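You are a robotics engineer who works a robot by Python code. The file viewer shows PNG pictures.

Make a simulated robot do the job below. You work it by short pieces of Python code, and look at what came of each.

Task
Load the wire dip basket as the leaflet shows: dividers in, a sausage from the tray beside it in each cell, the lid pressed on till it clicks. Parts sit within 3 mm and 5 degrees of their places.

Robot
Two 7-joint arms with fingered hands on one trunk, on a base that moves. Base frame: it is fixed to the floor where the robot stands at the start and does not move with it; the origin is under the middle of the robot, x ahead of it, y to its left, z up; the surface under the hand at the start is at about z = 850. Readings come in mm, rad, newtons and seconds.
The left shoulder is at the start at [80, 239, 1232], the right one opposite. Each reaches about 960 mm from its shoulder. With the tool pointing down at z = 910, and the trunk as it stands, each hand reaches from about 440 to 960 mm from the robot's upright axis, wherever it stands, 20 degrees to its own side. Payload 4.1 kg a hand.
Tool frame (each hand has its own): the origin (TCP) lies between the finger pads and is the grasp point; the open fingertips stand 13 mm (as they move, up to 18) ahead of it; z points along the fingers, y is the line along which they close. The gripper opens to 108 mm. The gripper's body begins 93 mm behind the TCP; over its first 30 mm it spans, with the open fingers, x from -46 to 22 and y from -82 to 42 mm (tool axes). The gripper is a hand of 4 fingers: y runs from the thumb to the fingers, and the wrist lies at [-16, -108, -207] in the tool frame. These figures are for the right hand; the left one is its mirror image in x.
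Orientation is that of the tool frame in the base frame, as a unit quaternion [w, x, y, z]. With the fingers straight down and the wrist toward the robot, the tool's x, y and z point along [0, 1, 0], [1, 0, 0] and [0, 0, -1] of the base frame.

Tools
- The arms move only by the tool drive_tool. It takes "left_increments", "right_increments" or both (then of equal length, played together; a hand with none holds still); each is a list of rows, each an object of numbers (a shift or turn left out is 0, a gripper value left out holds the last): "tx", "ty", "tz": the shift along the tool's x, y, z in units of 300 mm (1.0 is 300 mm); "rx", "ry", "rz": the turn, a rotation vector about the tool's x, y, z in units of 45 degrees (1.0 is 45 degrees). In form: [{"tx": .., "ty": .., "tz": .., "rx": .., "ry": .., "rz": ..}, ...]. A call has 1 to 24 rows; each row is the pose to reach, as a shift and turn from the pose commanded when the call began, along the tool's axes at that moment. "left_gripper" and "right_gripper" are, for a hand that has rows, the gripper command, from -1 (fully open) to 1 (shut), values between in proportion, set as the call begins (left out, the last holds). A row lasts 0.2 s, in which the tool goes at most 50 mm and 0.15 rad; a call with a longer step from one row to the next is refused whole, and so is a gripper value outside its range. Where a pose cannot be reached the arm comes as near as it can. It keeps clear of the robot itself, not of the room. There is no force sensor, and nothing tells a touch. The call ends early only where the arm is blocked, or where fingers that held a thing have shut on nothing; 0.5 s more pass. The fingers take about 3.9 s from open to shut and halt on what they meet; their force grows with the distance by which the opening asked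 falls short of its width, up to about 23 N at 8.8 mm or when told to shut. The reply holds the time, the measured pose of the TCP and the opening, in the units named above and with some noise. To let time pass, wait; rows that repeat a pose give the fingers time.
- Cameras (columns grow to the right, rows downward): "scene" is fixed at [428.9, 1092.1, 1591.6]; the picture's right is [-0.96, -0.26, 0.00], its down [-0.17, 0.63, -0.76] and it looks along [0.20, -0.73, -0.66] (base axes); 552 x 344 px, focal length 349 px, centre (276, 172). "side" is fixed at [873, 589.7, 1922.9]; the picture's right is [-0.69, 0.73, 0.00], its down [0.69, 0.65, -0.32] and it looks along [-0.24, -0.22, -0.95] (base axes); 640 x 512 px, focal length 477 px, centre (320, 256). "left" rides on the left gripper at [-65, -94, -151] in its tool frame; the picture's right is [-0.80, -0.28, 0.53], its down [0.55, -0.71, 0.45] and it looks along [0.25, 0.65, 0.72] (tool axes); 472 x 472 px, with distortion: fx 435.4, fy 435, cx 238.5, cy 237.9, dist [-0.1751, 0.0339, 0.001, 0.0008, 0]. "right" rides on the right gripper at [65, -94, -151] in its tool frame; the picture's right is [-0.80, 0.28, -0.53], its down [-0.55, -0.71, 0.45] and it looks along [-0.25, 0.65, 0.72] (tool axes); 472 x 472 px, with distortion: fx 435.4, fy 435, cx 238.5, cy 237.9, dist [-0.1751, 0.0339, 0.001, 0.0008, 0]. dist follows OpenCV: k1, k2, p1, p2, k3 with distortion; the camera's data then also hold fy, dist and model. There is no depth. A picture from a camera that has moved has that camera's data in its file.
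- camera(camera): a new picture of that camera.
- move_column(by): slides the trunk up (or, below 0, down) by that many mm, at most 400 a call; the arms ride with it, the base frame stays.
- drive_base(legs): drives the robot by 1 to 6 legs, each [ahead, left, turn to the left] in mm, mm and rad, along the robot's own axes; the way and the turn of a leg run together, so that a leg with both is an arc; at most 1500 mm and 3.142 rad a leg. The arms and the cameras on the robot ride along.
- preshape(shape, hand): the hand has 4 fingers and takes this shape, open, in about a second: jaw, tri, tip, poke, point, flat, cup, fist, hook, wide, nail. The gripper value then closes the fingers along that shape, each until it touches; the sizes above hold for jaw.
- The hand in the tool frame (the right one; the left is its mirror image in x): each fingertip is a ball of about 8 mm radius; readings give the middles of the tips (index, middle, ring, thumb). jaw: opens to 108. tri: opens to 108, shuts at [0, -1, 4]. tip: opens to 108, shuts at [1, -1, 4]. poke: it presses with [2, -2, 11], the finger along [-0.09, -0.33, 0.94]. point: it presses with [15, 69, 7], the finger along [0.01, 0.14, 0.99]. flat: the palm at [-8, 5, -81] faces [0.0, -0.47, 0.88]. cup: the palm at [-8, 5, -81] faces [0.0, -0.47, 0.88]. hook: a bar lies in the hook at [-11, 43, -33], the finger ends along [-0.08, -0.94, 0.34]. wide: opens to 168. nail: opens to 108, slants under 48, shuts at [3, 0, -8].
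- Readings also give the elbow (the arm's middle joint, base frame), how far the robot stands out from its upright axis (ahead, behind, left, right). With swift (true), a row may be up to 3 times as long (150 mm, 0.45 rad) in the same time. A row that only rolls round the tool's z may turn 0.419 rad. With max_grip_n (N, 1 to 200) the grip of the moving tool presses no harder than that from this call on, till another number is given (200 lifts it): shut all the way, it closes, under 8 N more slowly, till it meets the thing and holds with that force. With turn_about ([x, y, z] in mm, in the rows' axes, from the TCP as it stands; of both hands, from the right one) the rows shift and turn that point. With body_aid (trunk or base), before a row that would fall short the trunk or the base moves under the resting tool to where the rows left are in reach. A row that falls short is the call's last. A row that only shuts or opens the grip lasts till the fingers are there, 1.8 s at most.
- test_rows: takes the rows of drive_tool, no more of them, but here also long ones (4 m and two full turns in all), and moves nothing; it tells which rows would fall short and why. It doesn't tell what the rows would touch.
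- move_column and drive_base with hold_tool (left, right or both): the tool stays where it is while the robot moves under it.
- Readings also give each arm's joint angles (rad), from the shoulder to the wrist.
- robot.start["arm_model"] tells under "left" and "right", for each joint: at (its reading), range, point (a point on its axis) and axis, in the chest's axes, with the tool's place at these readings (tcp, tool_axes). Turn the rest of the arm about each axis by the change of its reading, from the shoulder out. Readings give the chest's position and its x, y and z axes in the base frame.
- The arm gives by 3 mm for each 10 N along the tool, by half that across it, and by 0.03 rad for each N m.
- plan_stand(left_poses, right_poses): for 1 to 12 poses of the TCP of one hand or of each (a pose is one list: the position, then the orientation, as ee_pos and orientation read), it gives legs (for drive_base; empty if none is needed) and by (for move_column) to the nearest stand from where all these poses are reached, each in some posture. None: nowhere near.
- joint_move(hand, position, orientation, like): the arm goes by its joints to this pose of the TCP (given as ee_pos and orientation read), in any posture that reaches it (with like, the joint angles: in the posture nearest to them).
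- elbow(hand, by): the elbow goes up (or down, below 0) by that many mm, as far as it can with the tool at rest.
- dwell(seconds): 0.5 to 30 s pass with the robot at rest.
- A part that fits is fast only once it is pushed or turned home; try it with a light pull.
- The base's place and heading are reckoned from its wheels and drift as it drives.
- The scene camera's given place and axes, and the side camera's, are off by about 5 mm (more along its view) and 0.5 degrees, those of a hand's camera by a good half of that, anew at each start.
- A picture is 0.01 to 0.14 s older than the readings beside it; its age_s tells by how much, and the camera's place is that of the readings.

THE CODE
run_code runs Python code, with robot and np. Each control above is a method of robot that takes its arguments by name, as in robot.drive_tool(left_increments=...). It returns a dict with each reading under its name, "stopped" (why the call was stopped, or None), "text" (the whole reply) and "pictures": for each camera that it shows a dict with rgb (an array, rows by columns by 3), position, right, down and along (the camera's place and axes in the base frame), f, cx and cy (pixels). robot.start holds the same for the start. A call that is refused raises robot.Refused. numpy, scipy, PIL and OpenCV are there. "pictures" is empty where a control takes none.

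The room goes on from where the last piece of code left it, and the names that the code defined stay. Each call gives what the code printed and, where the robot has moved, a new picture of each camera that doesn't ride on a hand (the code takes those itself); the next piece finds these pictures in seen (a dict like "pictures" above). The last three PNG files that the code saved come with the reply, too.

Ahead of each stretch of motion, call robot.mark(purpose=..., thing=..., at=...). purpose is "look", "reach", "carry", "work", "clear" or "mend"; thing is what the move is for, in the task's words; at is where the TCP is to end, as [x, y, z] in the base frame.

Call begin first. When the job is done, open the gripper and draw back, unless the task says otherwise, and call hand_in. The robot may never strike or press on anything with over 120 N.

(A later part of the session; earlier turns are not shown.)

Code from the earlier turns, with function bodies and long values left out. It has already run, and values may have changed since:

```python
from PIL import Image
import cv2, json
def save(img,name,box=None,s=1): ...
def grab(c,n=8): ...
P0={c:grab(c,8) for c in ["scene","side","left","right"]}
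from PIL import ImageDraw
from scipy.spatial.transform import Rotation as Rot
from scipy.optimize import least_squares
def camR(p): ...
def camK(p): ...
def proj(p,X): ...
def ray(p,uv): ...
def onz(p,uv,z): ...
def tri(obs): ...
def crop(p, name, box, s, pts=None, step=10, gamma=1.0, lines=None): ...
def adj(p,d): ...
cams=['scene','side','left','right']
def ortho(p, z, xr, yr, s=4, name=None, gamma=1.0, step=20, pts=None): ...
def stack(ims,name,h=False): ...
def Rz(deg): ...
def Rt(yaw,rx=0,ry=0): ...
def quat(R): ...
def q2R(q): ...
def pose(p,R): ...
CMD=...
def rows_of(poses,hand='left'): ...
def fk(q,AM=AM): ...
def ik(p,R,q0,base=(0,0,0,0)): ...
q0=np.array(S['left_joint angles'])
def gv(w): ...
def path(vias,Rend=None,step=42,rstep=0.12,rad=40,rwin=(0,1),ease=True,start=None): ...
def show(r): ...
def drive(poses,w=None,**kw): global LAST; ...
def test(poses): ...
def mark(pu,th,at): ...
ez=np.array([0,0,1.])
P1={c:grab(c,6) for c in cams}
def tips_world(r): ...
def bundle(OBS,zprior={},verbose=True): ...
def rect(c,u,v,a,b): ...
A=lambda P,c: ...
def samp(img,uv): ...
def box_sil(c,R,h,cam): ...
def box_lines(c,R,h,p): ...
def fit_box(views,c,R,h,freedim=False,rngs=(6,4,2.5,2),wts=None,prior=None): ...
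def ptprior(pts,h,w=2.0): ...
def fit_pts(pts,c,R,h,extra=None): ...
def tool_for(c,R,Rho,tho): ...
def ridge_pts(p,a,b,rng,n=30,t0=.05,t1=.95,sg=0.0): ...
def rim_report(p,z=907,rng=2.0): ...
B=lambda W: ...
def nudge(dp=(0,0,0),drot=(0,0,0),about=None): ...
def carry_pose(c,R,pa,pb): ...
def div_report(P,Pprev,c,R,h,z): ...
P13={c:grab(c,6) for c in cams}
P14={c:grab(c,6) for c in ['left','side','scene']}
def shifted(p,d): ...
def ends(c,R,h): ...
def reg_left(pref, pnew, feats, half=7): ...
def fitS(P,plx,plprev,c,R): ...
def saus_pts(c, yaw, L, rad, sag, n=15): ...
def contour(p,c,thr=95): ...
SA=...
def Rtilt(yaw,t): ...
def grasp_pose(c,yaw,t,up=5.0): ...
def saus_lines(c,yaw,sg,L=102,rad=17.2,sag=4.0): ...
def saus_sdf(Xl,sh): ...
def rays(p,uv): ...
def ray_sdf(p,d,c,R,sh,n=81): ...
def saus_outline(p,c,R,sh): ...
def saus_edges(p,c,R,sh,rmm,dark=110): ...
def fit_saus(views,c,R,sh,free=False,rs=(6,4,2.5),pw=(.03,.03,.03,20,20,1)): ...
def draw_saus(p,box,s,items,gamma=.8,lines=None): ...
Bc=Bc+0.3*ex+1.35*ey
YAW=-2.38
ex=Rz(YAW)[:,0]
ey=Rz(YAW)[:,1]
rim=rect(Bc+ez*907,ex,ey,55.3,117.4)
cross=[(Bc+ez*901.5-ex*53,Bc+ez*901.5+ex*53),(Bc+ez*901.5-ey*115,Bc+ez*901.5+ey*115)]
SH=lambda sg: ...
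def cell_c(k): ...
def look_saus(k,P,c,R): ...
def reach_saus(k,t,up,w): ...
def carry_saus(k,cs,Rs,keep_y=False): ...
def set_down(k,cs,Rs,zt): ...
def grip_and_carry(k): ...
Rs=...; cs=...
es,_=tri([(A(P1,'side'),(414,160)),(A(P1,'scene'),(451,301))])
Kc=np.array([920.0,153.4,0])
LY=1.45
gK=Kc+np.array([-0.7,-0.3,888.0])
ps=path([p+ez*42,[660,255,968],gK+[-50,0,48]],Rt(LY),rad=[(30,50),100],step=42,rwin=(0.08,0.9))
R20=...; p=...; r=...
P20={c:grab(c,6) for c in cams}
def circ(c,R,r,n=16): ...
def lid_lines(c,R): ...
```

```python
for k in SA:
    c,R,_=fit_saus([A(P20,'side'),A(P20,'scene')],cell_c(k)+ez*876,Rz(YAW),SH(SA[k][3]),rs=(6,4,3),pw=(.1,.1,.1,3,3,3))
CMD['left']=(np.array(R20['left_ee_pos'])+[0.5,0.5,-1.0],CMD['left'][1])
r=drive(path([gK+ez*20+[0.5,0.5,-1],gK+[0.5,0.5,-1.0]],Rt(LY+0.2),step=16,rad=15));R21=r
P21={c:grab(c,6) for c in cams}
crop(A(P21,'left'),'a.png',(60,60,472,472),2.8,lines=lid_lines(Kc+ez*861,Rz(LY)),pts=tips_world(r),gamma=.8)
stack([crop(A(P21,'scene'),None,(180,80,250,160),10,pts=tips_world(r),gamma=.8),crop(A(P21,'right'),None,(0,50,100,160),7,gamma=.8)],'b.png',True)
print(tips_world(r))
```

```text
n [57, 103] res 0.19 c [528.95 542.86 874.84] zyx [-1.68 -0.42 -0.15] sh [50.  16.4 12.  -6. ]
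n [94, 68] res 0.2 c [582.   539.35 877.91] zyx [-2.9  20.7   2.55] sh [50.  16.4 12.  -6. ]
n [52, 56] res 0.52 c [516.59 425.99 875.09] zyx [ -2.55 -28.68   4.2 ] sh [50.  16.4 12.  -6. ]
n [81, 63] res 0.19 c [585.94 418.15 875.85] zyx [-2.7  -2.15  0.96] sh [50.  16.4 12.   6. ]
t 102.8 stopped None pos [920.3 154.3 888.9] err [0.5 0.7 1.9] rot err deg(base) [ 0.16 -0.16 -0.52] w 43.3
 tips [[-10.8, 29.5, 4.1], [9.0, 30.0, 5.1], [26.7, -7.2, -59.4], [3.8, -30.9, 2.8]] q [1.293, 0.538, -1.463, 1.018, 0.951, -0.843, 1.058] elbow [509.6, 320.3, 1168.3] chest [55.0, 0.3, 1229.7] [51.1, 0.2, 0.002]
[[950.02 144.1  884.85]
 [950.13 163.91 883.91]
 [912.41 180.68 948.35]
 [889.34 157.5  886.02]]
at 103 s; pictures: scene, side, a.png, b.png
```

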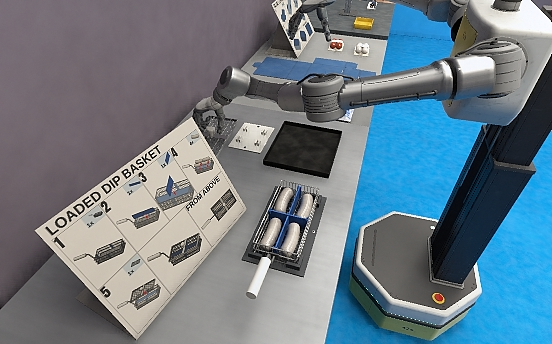

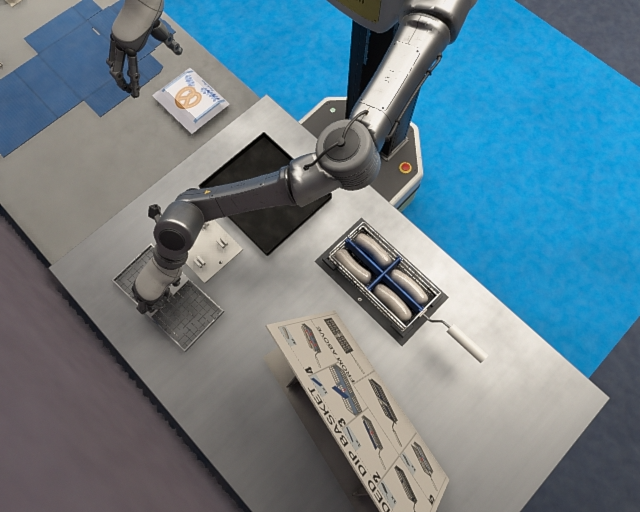

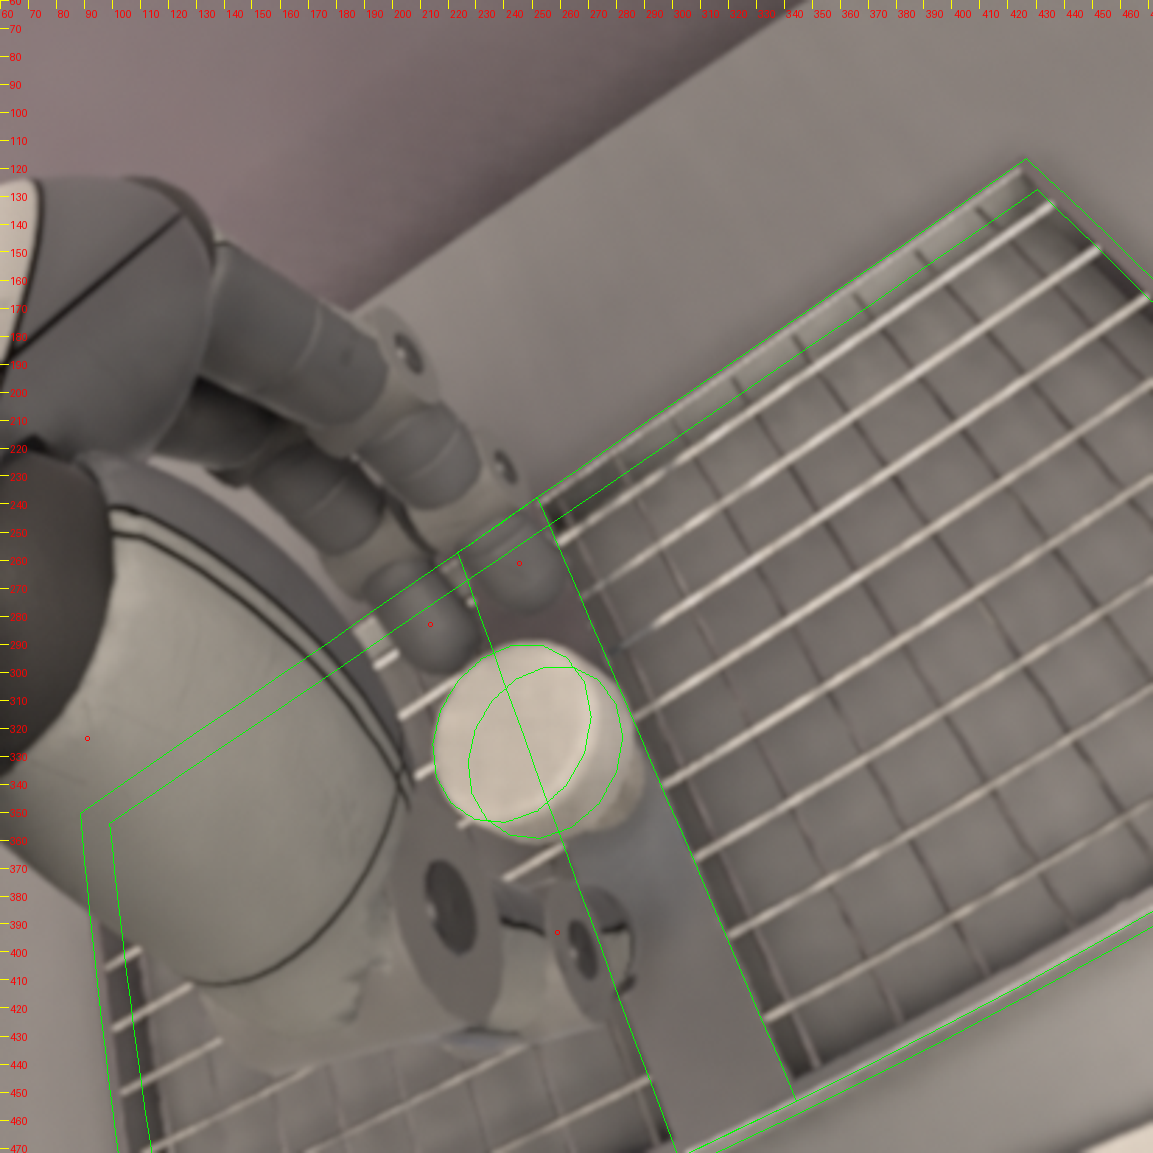

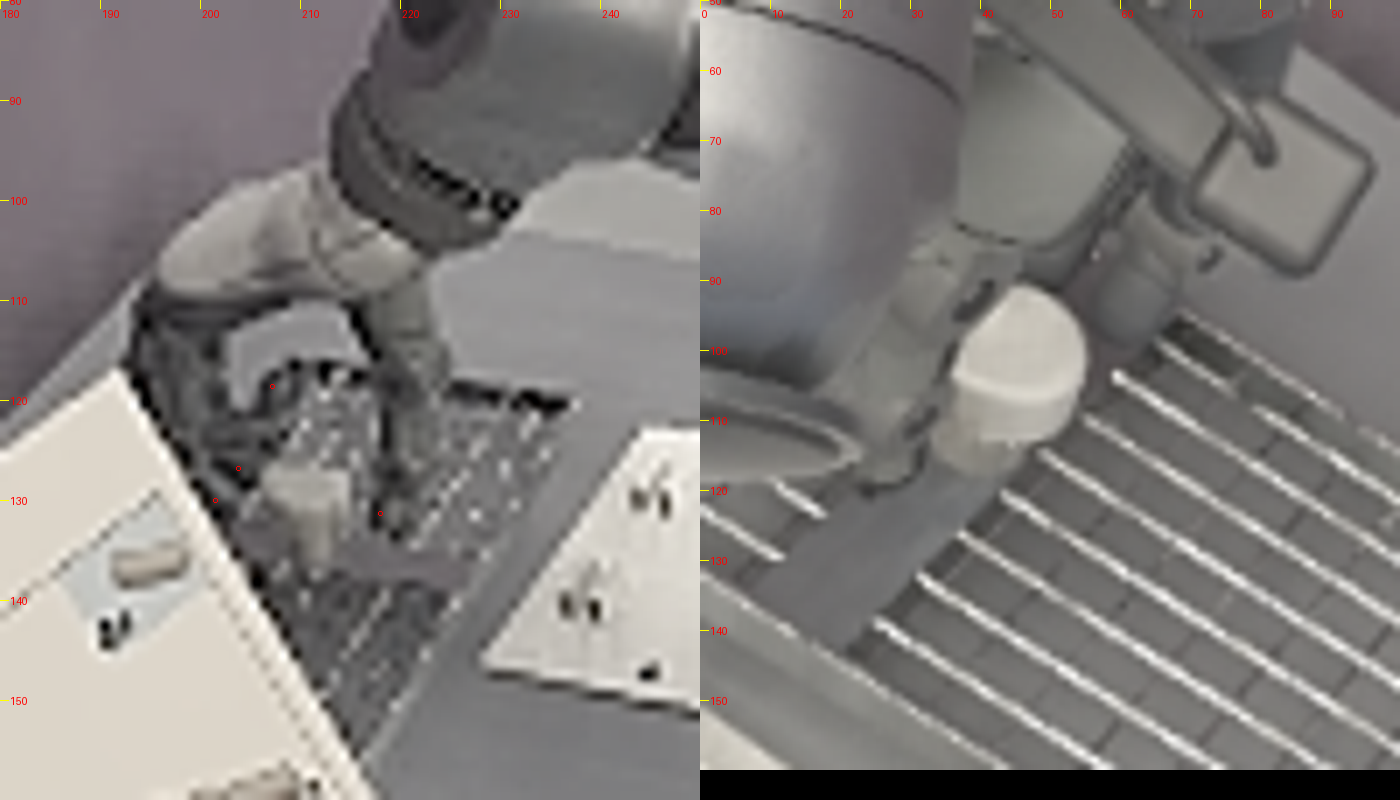

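```python
q=nudge((-0.5,-0.5,-1.5))
r=drive([q]*5,0,max_grip_n=18);R22=r
P22={c:grab(c,4) for c in ['left']}
mark('carry','lid',Bc+ez*936)
r=drive(path([CMD['left'][0]+ez*35],step=11));R23=r
P23={c:grab(c,6) for c in cams}
cL,RL=carry_pose(Kc+ez*861,Rz(LY),A(P22,'left'),A(P23,'left'))
stack([crop(A(P22,'left'),None,(60,80,472,472),1.8,lines=lid_lines(Kc+ez*861,Rz(LY)),gamma=.8),crop(A(P23,'left'),None,(60,80,472,472),1.8,lines=lid_lines(cL,RL),gamma=.8)],'a.png',True)
stack([crop(A(P23,'scene'),None,(180,80,250,160),9,gamma=.8),crop(A(P23,'right'),None,(0,40,170,200),4.5,gamma=.8)],'b.png',True)
crop(A(P23,'side'),'c.png',(90,220,240,360),6,lines=lid_lines(cL,RL)[:4])
```

```text
t 105.0 stopped None pos [919.3 153.2 885.6] err [0.  0.1 0.1] rot err deg(base) [ 0.16 -0.16 -0.52] w 21.3
 tips [[-9.9, 17.0, 4.1], [10.1, 17.8, 3.8], [27.6, -6.1, -70.0], [0.7, -18.8, 3.5]] q [1.292, 0.538, -1.463, 1.021, 0.944, -0.843, 1.065] elbow [504.1, 319.6, 1166.0] chest [55.1, 0.4, 1229.7] [51.1, 0.2, 0.002]
t 106.3 stopped None pos [918.  151.8 919.9] err [-1.3 -1.3 -0.6] rot err deg(base) [ 0.16 -0.16 -0.52] w 19.8
 tips [[-9.9, 17.0, 4.1], [9.1, 18.0, 3.8], [27.2, -5.5, -71.7], [0.7, -18.8, 3.5]] q [1.34, 0.579, -1.466, 1.087, 0.981, -0.887, 1.072] elbow [505.8, 332.9, 1191.8] chest [55.2, 0.2, 1229.3] [51.1, 0.2, 0.002]
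at 106 s; pictures: scene, side, a.png, b.png, c.png
```

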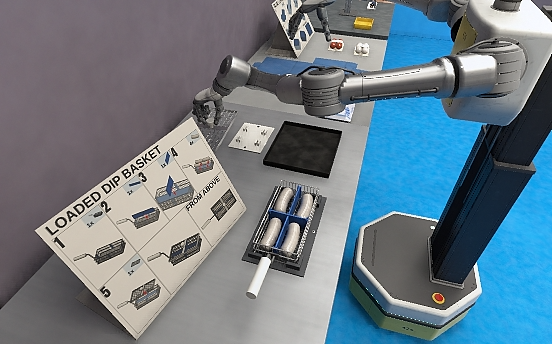

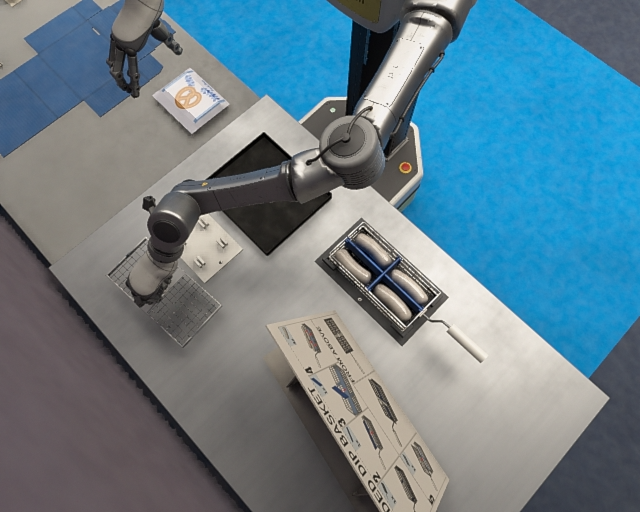

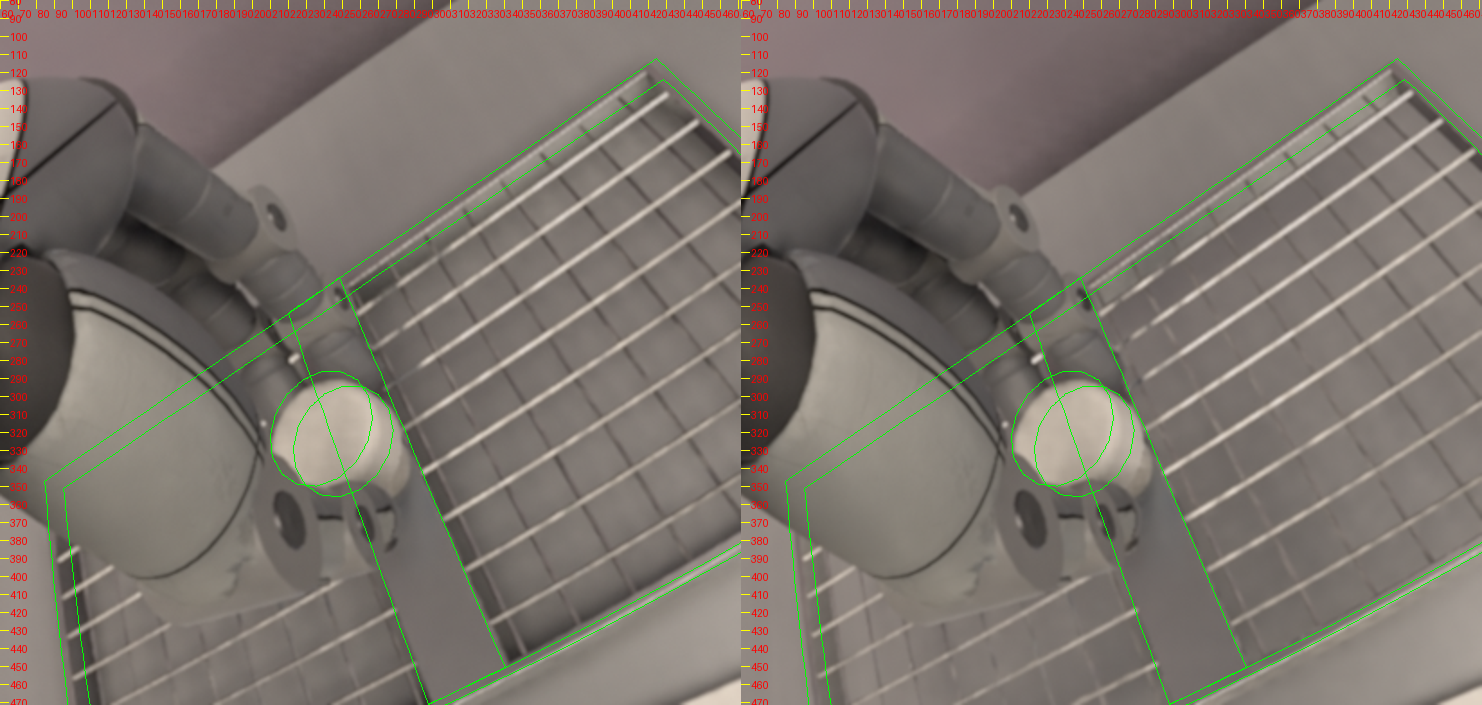

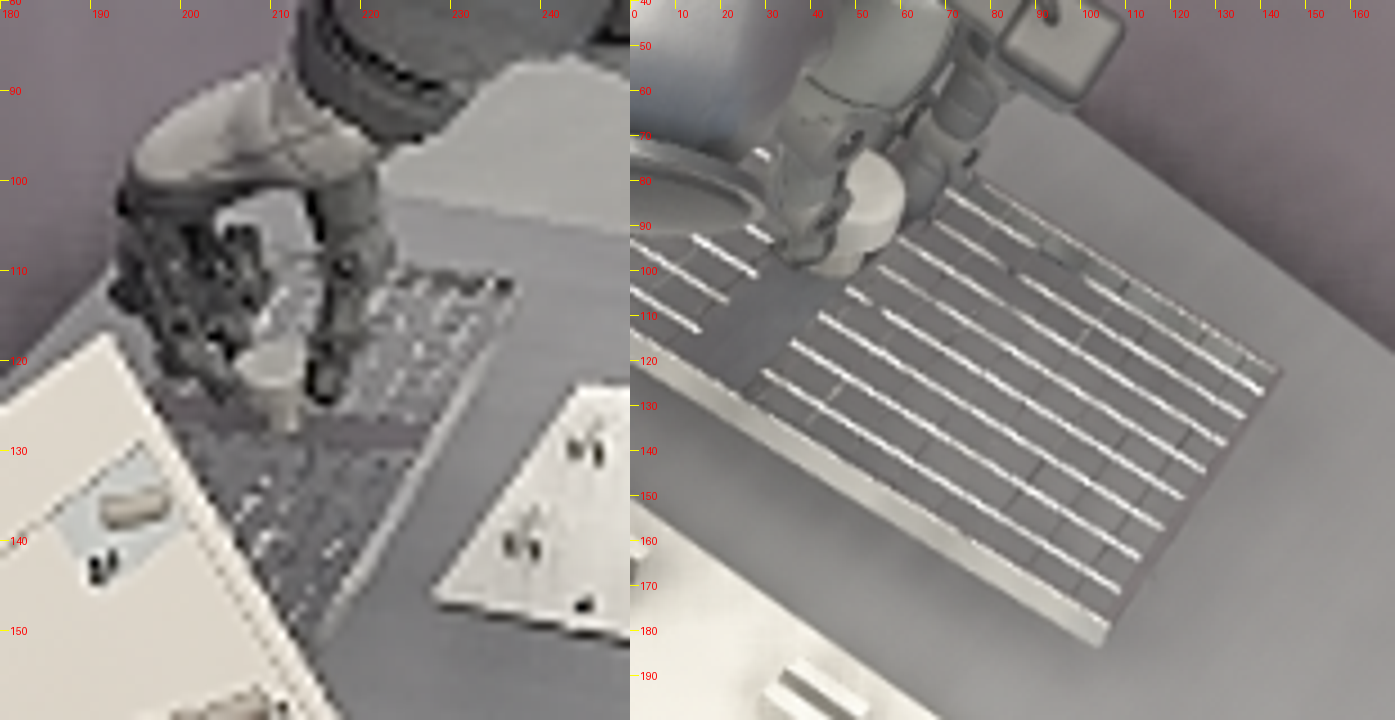

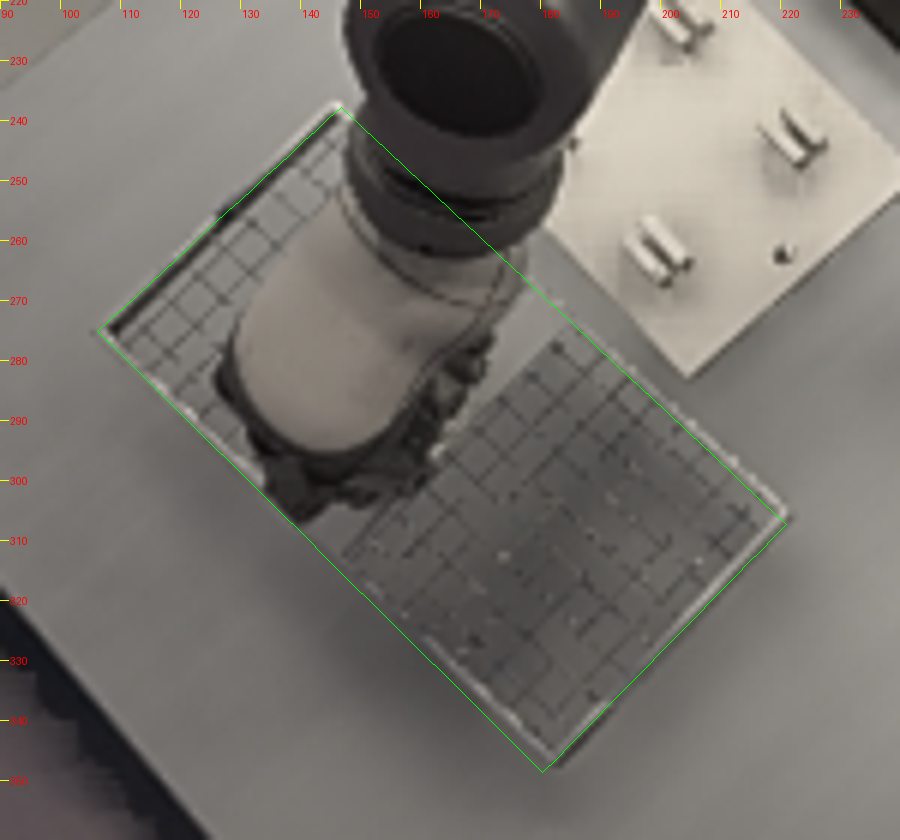

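```python
pref=A(P21,'left');Lo=Kc+ez*861;RLo=Rz(LY)
WX=np.array([-47.6,-34,-20.4,-6.8,6.8,20.4,34,47.6])
for x in list(WX)+[-59.3,59.3]:
    uv=ridge_pts(pref,Lo+RLo@[x,-115,0],Lo+RLo@[x,-25,0],5,20)
    if len(uv)>3:
        W=(np.array([onz(pref,q,861) for q in uv])-Lo)@RLo;f=np.polyfit(W[:,1],W[:,0],1);print(x,len(uv),np.median(W[:,0]).round(2),np.degrees(f[0]).round(2))
def ortho_f(p,c,R,xr,yr,s=4,gamma=.8,raw=False):
    xs=xr[1]-(np.arange(int((xr[1]-xr[0])*s))+.5)/s; ys=yr[1]-(np.arange(int((yr[1]-yr[0])*s))+.5)/s
    XX,YY=np.meshgrid(xs,ys,indexing='ij');uv=proj(p,c+np.c_[XX.ravel(),YY.ravel(),0*XX.ravel()]@R.T)-.5
    im=cv2.remap(np.asarray(p['rgb'],np.float32),uv[:,0].reshape(XX.shape).astype(np.float32),uv[:,1].reshape(XX.shape).astype(np.float32),cv2.INTER_CUBIC)
    if raw:return im
    im=Image.fromarray((255*(np.clip(im,0,255)/255)**gamma).astype(np.uint8));d=ImageDraw.Draw(im)
    for x in range(-(-int(xr[0])//10)*10,int(xr[1]),10): d.line([(0,(xr[1]-x)*s),(8,(xr[1]-x)*s)],fill=(255,255,0)); d.text((10,(xr[1]-x)*s-5),str(x),fill=(255,0,0))
    for y in range(-(-int(yr[0])//10)*10,int(yr[1]),10): d.line([((yr[1]-y)*s,0),((yr[1]-y)*s,8)],fill=(255,255,0)); d.text(((yr[1]-y)*s+2,8),str(y),fill=(255,0,0))
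    return im
stack([ortho_f(pref,Lo,RLo,(-70,70),(-130,130),5),ortho_f(A(P20,'left'),Lo,RLo,(-70,70),(-130,130),5)],'a.png')
LF=[(x,-11) for x in WX[[0,1,2,5,6]]]+[(x,-119) for x in WX[5:]]+[(x,119) for x in WX[:2]]+[(58,-119),(-57,-11),(-57,10)]
def fit_lid(p,c,R):
    for it in range(3):
        Wl=[];U=[]
        for x,y in LF:
            s=3;a=ortho_f(pref,Lo,RLo,(x-5,x+5),(y-6,y+6),s,raw=True);b=ortho_f(p,c,R,(x-10,x+10),(y-11,y+11),s,raw=True)
            if (a.sum(2)==0).any():continue
            m=cv2.matchTemplate(b,a,cv2.TM_CCOEFF_NORMED);i,j=np.unravel_index(m.argmax(),m.shape)
            if 0<i<m.shape[0]-1 and 0<j<m.shape[1]-1 and m.max()>.6:
                di=.5*(m[i-1,j]-m[i+1,j])/(m[i-1,j]-2*m[i,j]+m[i+1,j]);dj=.5*(m[i,j-1]-m[i,j+1])/(m[i,j-1]-2*m[i,j]+m[i,j+1])
                d=-(np.array([i+di,j+dj])-15)/s;Wl.append([x,y,0]);U.append(proj(p,c+R@np.array([x+d[0],y+d[1],0]))[0])
        Wl=np.array(Wl);U=np.array(U)
        s_=least_squares(lambda z:(proj(p,c+z[:3]+Wl@(Rot.from_rotvec(z[3:]).as_matrix()@R).T)-U).ravel(),np.zeros(6),loss='soft_l1',f_scale=.3)
        c=c+s_.x[:3];R=Rot.from_rotvec(s_.x[3:]).as_matrix()@R
    print('lid n',len(U),'res',np.median(abs(s_.fun)).round(2),abs(s_.fun).max().round(1),c,Rot.from_matrix(R).as_euler('ZYX',degrees=True));return c,R
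_=fit_lid(A(P22,'left'),Lo,RLo)
cL,RL=fit_lid(A(P23,'left'),cL,RL)
print(CMD['left'][1].T@(cL-R23['left_ee_pos']))
```

```text
-47.6 10 -47.99 -0.14
-34.0 12 -34.27 -0.16
-20.4 14 -20.55 -0.14
-6.8 17 -6.81 -0.19
6.8 19 6.92 -0.19
20.4 20 20.61 -0.2
34.0 20 34.33 -0.2
47.6 20 47.98 -0.2
-59.3 9 -60.15 -0.36
59.3 20 58.76 -0.01
lid n 9 res 0.11 3.7 [917.73 154.31 859.78] [ 2.63  0.02 -0.07]
lid n 8 res 0.33 2.5 [916.76 153.47 897.03] [ 1.87 -4.53  3.03]
[ 1.71 -1.19 22.87]
at 106 s; pictures: a.png
```

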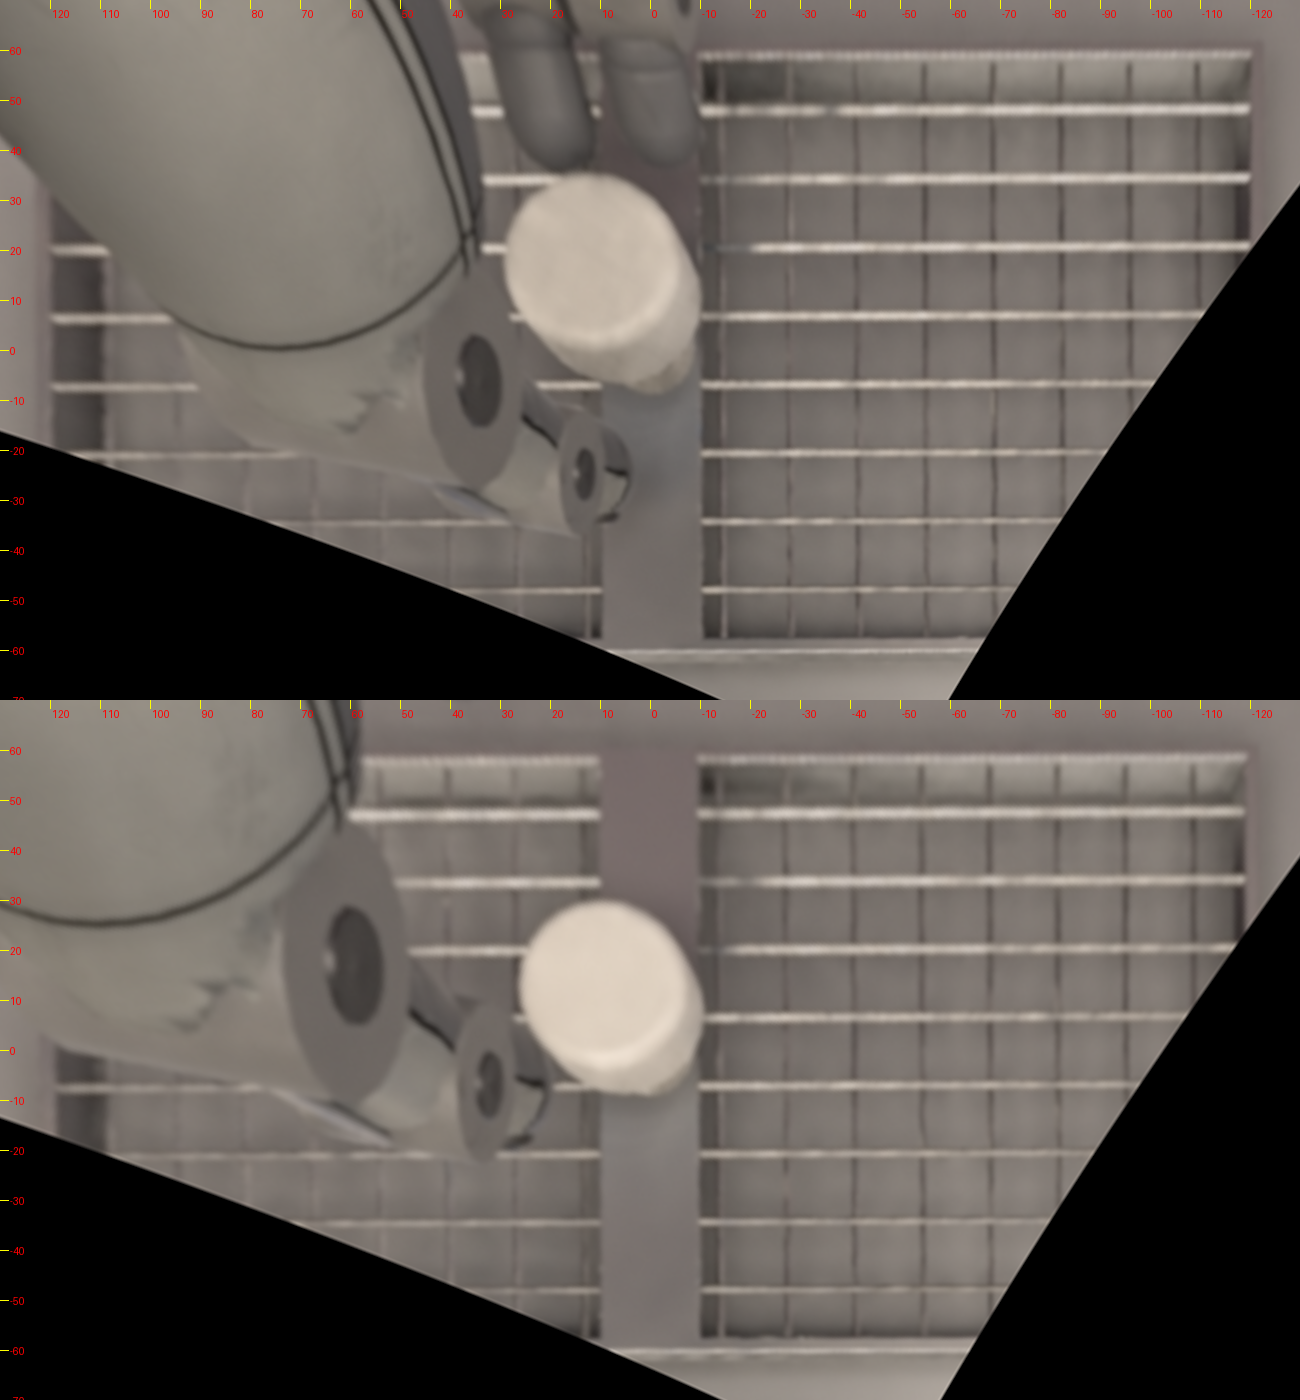

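```python
WX=13.7*(np.arange(8)-3.5)
def handmask(uv):
    poly=np.array([(0,110),(135,115),(215,180),(262,230),(282,290),(292,340),(288,405),(230,420),(150,440),(120,410),(0,330)],np.float32)
    return cv2.pointPolygonTest(poly,(float(uv[0]),float(uv[1])),False)>0
def fit_lid(p,c,R,rs=(6,4,3),verbose=True):
    g=p['rgb'].mean(2)
    for rg in rs:
        M=[]
        for x in list(WX)+[-60.1,58.8]:
            for y in np.r_[np.arange(-114,-14,5),np.arange(16,117,5)]:
                uv=proj(p,c+R@[x,y,0])[0]
                if handmask(uv):continue
                d=proj(p,c+R@[x,y+1,0])[0]-uv;d/=np.linalg.norm(d);n=np.array([-d[1],d[0]]);s=np.arange(-rg,rg+.01,.1)
                v=np.mean([samp(g,uv+k*d+s[:,None]*n) for k in np.arange(-3,3.1,1)],0)
                if np.isnan(v).any():continue
                k=np.argmax(v)
                if v[k]-max(v[0],v[-1])<10:continue
                th=(v[k]+max(v[0],v[-1]))/2;m=(v>th)&(abs(s-s[k])<2.5);e=(s[m]*(v[m]-th)).sum()/(v[m]-th).sum()
                M.append(([x,y,0],n,uv+e*n,1.0))
        ne=0
        for x in WX:
            for y,sg in [(-10,-1),(-120,1),(120,-1),(10,1)]:
                uv=proj(p,c+R@[x,y,0])[0]
                if handmask(uv):continue
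                t=np.arange(-5,5.01,.1);f=lambda dx:samp(g,proj(p,c+np.c_[0*t+x+dx,y+sg*t,0*t]@R.T))
                v=f(0)-(f(2)+f(-2))/2
                if np.isnan(v).any():continue
                gr=np.gradient(v);k=np.argmax(gr[12:-12])+12
                if v[k+12]-v[k-12]<25:continue
                q=proj(p,c+R@[x,y+sg*t[k],0])[0];d=proj(p,c+R@[x,y+1,0])[0]-uv;d/=np.linalg.norm(d)
                M.append(([x,y,0],d,q,2.0));ne+=1
        Wl,N,U,w=[np.array([m[i] for m in M]) for i in range(4)]
        s_=least_squares(lambda z:((proj(p,c+z[:3]+Wl@(Rot.from_rotvec(z[3:]).as_matrix()@R).T)-U)*N).sum(1)*w,np.zeros(6),loss='cauchy',f_scale=.5)
        c=c+s_.x[:3];R=Rot.from_rotvec(s_.x[3:]).as_matrix()@R
    if verbose:print('lid n',len(U),ne,'res',np.median(abs(s_.fun)).round(2),c,Rot.from_matrix(R).as_euler('ZYX',degrees=True))
    return c,R
_=fit_lid(A(P20,'left'),Lo,RLo);_=fit_lid(A(P21,'left'),Lo,RLo)
c22,R22_=fit_lid(A(P22,'left'),Lo+[-1.5,.5,-.5],Rz(2.4))
cL,RL=fit_lid(A(P23,'left'),*carry_pose(c22,R22_,A(P22,'left'),A(P23,'left')))
print(CMD['left'][1].T@(cL-R23['left_ee_pos']),CMD['left'][1].T@(c22-R22['left_ee_pos']))
```

```text
lid n 208 13 res 0.08 [920.   153.9  859.75] [ 1.74 -0.01  0.13]
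lid n 201 10 res 0.06 [919.86 153.14 860.83] [ 1.63 -0.03 -0.07]
lid n 212 12 res 0.06 [917.33 153.68 860.03] [ 2.9   0.44 -0.19]
lid n 210 11 res 0.04 [916.44 153.23 893.11] [ 2.49  0.78 -0.83]
[ 1.48 -1.52 26.79] [ 0.54 -1.95 25.57]
at 106 s; pictures: none, as the robot has not moved
```

```python
Rm=q2R(R23['left_orientation'])
Rho=Rm.T@RL;tho=np.array([1.0,-1.7,26.2])
pT,RT=tool_for(Bc+ez*926,Rz(YAW),Rho,tho)
p0=CMD['left'][0]
ps=path([p0+[-50,5,50],[560,240,980],pT+[0,-6,26],pT],RT,rad=[45,100,(45,18)],step=36,rwin=(0.05,0.9))
if test(ps): r=drive(ps);R24=r
P24={c:grab(c,6) for c in ['left','side','scene']}
pl=A(P24,'left')
c24,R24_=fit_lid(pl,*carry_pose(cL,RL,A(P23,'left'),pl));print(B(c24))
crop(pl,'a.png',(60,60,472,472),2.8,lines=rim+cross,gamma=.8)
stack([ortho(shifted(A(P24,'side'),(-.4,.5,0)),c24[2],(470,640),(340,640),4,gamma=.8,step=10),ortho(shifted(A(P20,'side'),(-.4,.5,0)),907,(470,640),(340,640),4,gamma=.8,step=10)],'b.png')
crop(A(P24,'scene'),'c.png',(235,150,345,285),8,gamma=.8)
```

```text
22 every row is in reach
t 111.4 stopped None pos [554.3 485.  952.1] err [ 0.47  2.58 -0.1 ] rot err deg(base) [ 0.16 -0.02 -0.07] w 19.3
 tips [[-9.9, 17.0, 4.1], [9.1, 18.0, 3.8], [27.2, -5.5, -71.7], [1.2, -20.1, 3.2]] q [0.826, 1.857, -1.459, 2.227, 0.548, -0.466, 1.258] elbow [163.0, 609.1, 1330.3] chest [54.0, 1.1, 1232.9] [51.1, 0.2, 0.002]
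lid n 192 7 res 0.09 [551.37 485.2  925.1 ] [-2.57 -0.92  1.13]
[ -1.33   1.18 925.1 ]
at 111 s; pictures: scene, side, a.png, b.png, c.png
```

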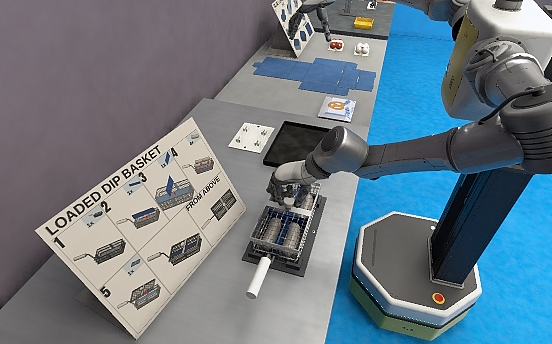

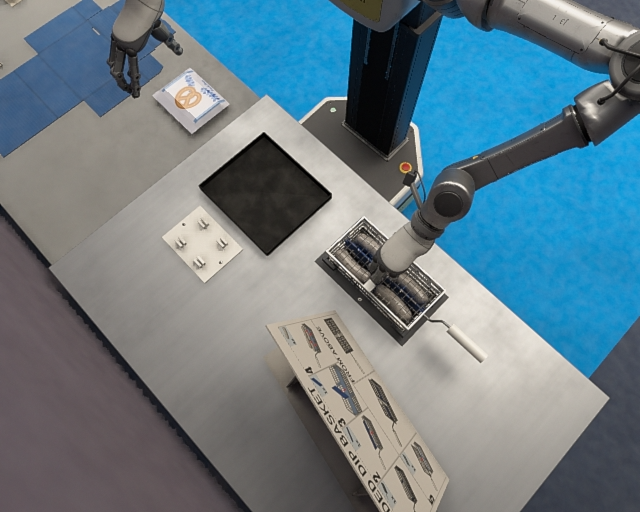

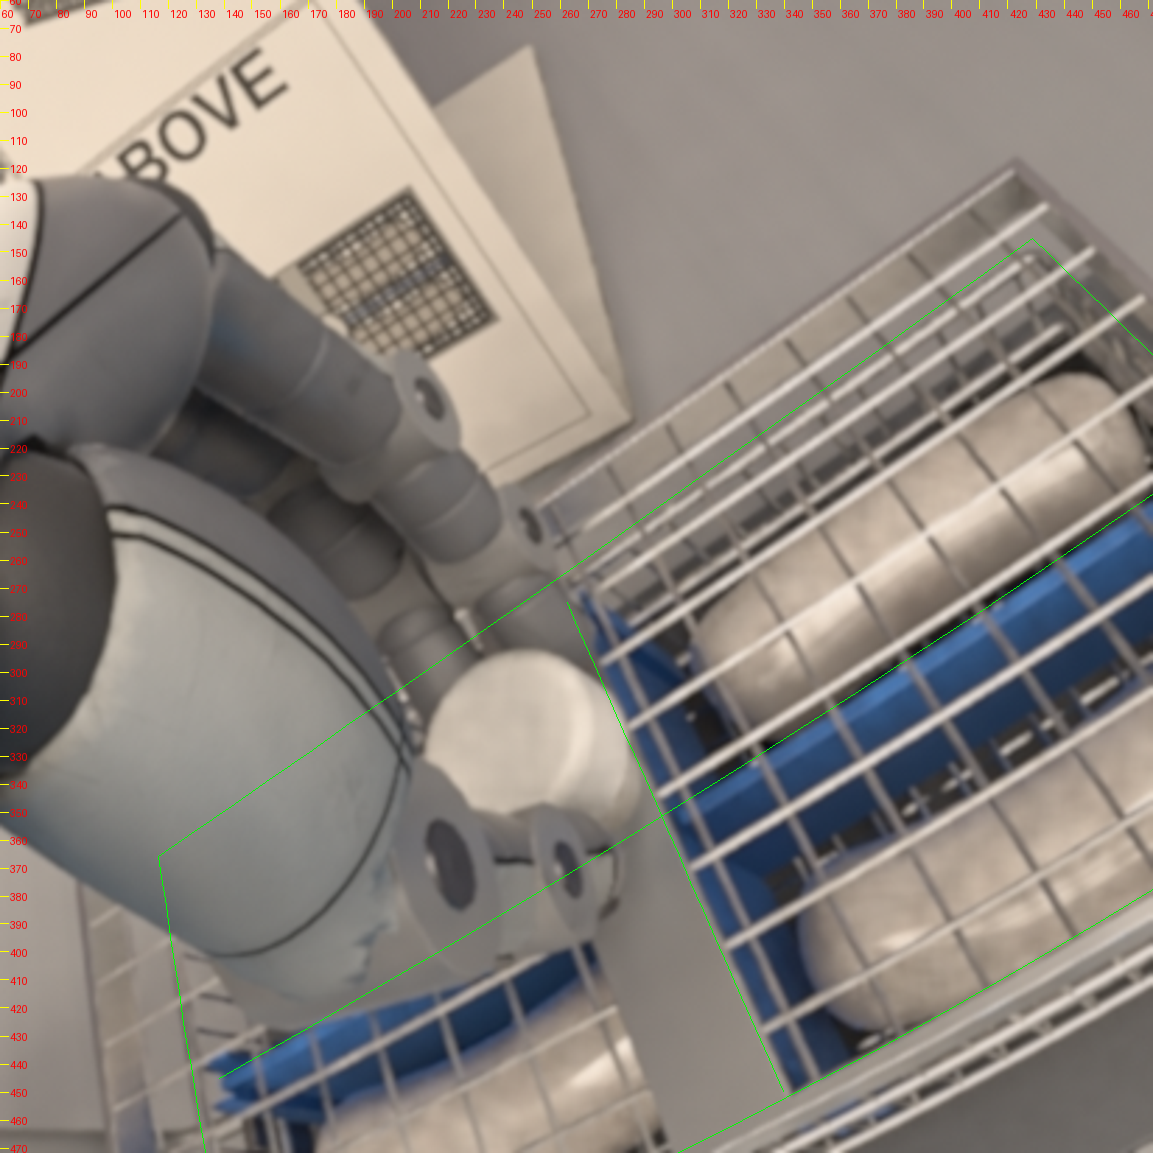

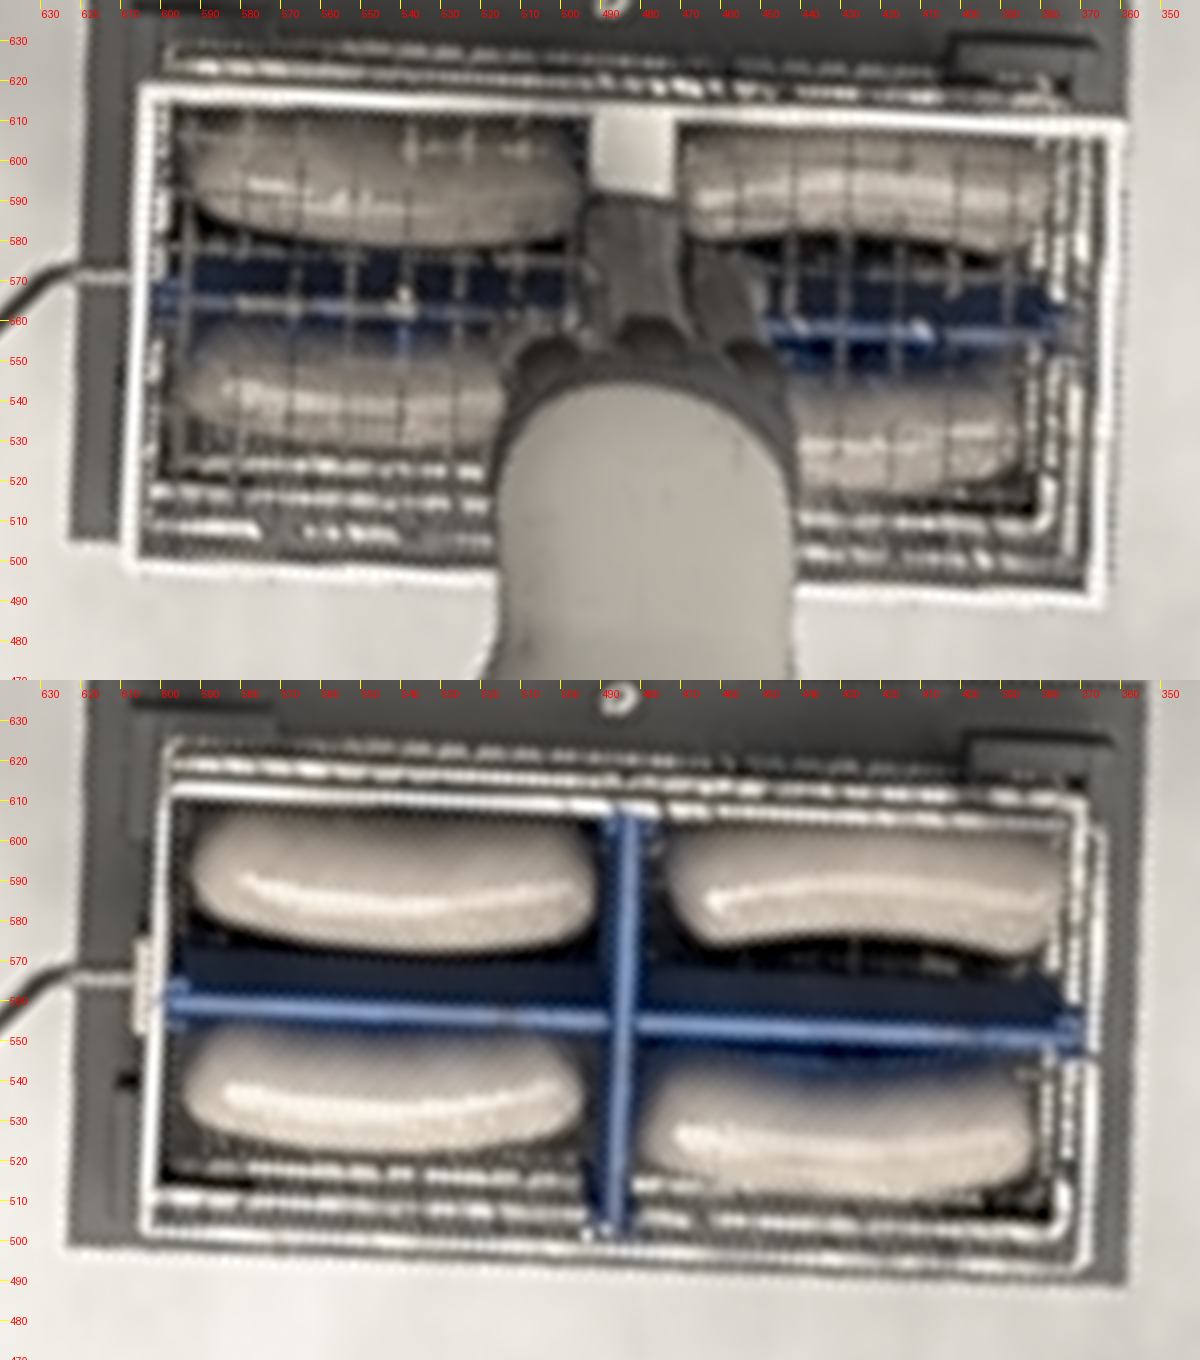

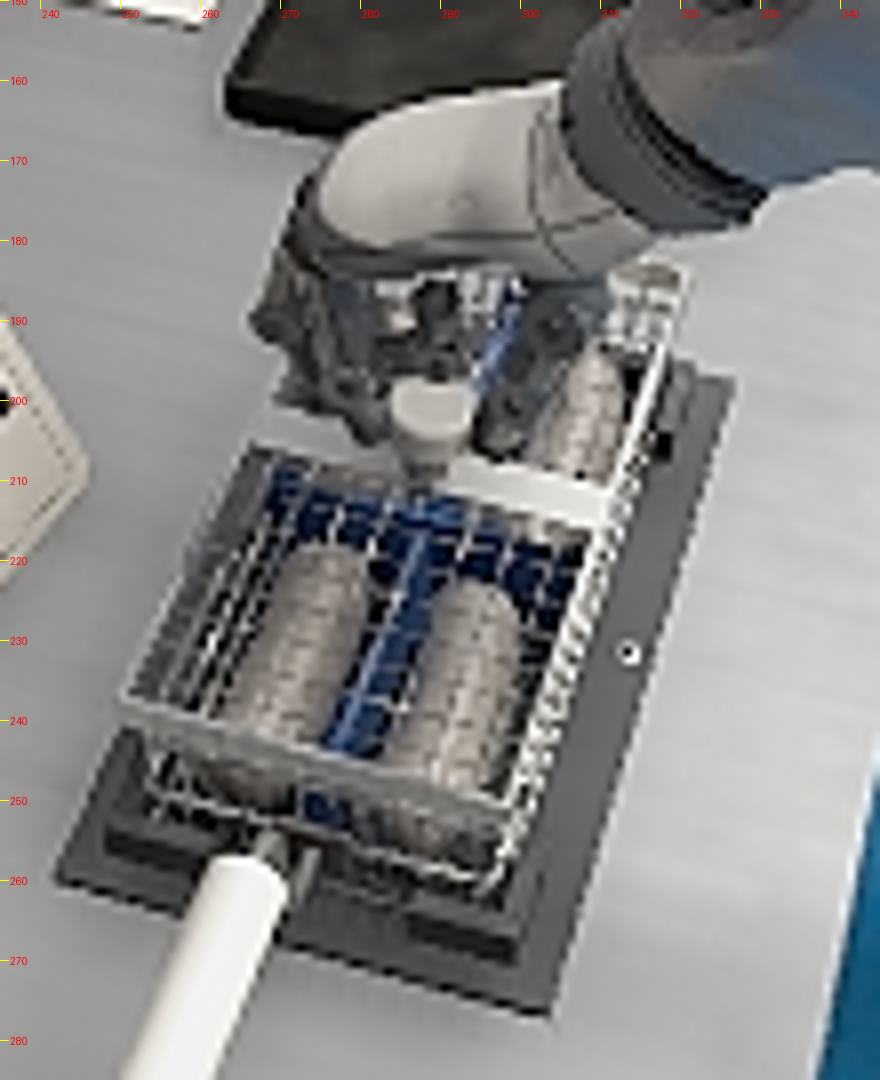

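```python
def lid_side(P,c,R):
    p=shifted(A(P,'side'),(-.4,.5,0));o={}
    for nm,(a,b),ax in zip(['-y','far','+y','near'],rect(Bc+ez*c[2],R[:,0],R[:,1],59.3,121.2),[1,0,1,0]):
        uv=ridge_pts(p,a,b,1.9)
        if len(uv)<3: print(nm,'none');continue
        d=rays(p,uv);t=((c-p['position'])@R[:,2])/(d@R[:,2]);W=B(p['position']+d*t[:,None])
        s=least_squares(lambda x:x[0]+x[1]*W[:,1-ax]-W[:,ax],[np.median(W[:,ax]),0],loss='cauchy',f_scale=.3);o[nm]=s.x
        print('  ',nm,len(uv),s.x[0].round(2),np.degrees(s.x[1]).round(2))
    if len(o)==4: print('  centre',round((o['far'][0]+o['near'][0])/2,2),round((o['+y'][0]+o['-y'][0])/2,2))
lid_side(P24,c24,R24_)
p,R=nudge(-0.9*ex-0.6*ey-5.5*ez,0.9*ey-1.0*ex+0.05*ez,Bc+ez*921)
r=drive(path([p],R,step=4));R25=r
P25={c:grab(c,6) for c in ['left','side','scene']}
pl=A(P25,'left')
c25,R25_=fit_lid(pl,*carry_pose(c24,R24_,A(P24,'left'),pl));print(B(c25))
lid_side(P25,c25,R25_)
stack([ortho_f(pl,Bc+ez*901.5,Rz(YAW),(-70,70),(-130,130),5),ortho_f(shifted(A(P25,'side'),(-.4,.5,0)),Bc+ez*c25[2],Rz(YAW),(-70,70),(-130,130),5)],'a.png')
crop(A(P25,'scene'),'c.png',(235,170,335,275),9,gamma=.8)
```

```text
-y 30 -121.52 0.14
   far 30 60.09 0.13
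   +y 30 121.62 -0.2
   near 20 -59.73 0.09
  centre 0.18 0.05
t 113.0 stopped None pos [554.4 483.5 944.7] err [ 0.98  1.11 -2.  ] rot err deg(base) [ 0.   -0.44 -0.2 ] w 20.0
 tips [[-9.9, 17.0, 4.1], [9.1, 18.0, 3.8], [27.2, -5.5, -71.7], [1.2, -20.1, 3.2]] q [0.822, 1.847, -1.461, 2.215, 0.574, -0.45, 1.243] elbow [167.7, 609.1, 1328.3] chest [54.1, 1.2, 1232.9] [51.1, 0.2, 0.002]
lid n 189 8 res 0.1 [552.02 482.23 920.43] [-2.59 -0.1   0.09]
[ -0.55  -1.76 920.43]
   -y 30 -122.26 0.06
   far 30 59.95 0.03
   +y 30 120.62 0.07
   near 19 -59.7 0.11
  centre 0.12 -0.82
at 113 s; pictures: scene, side, a.png, c.png
```

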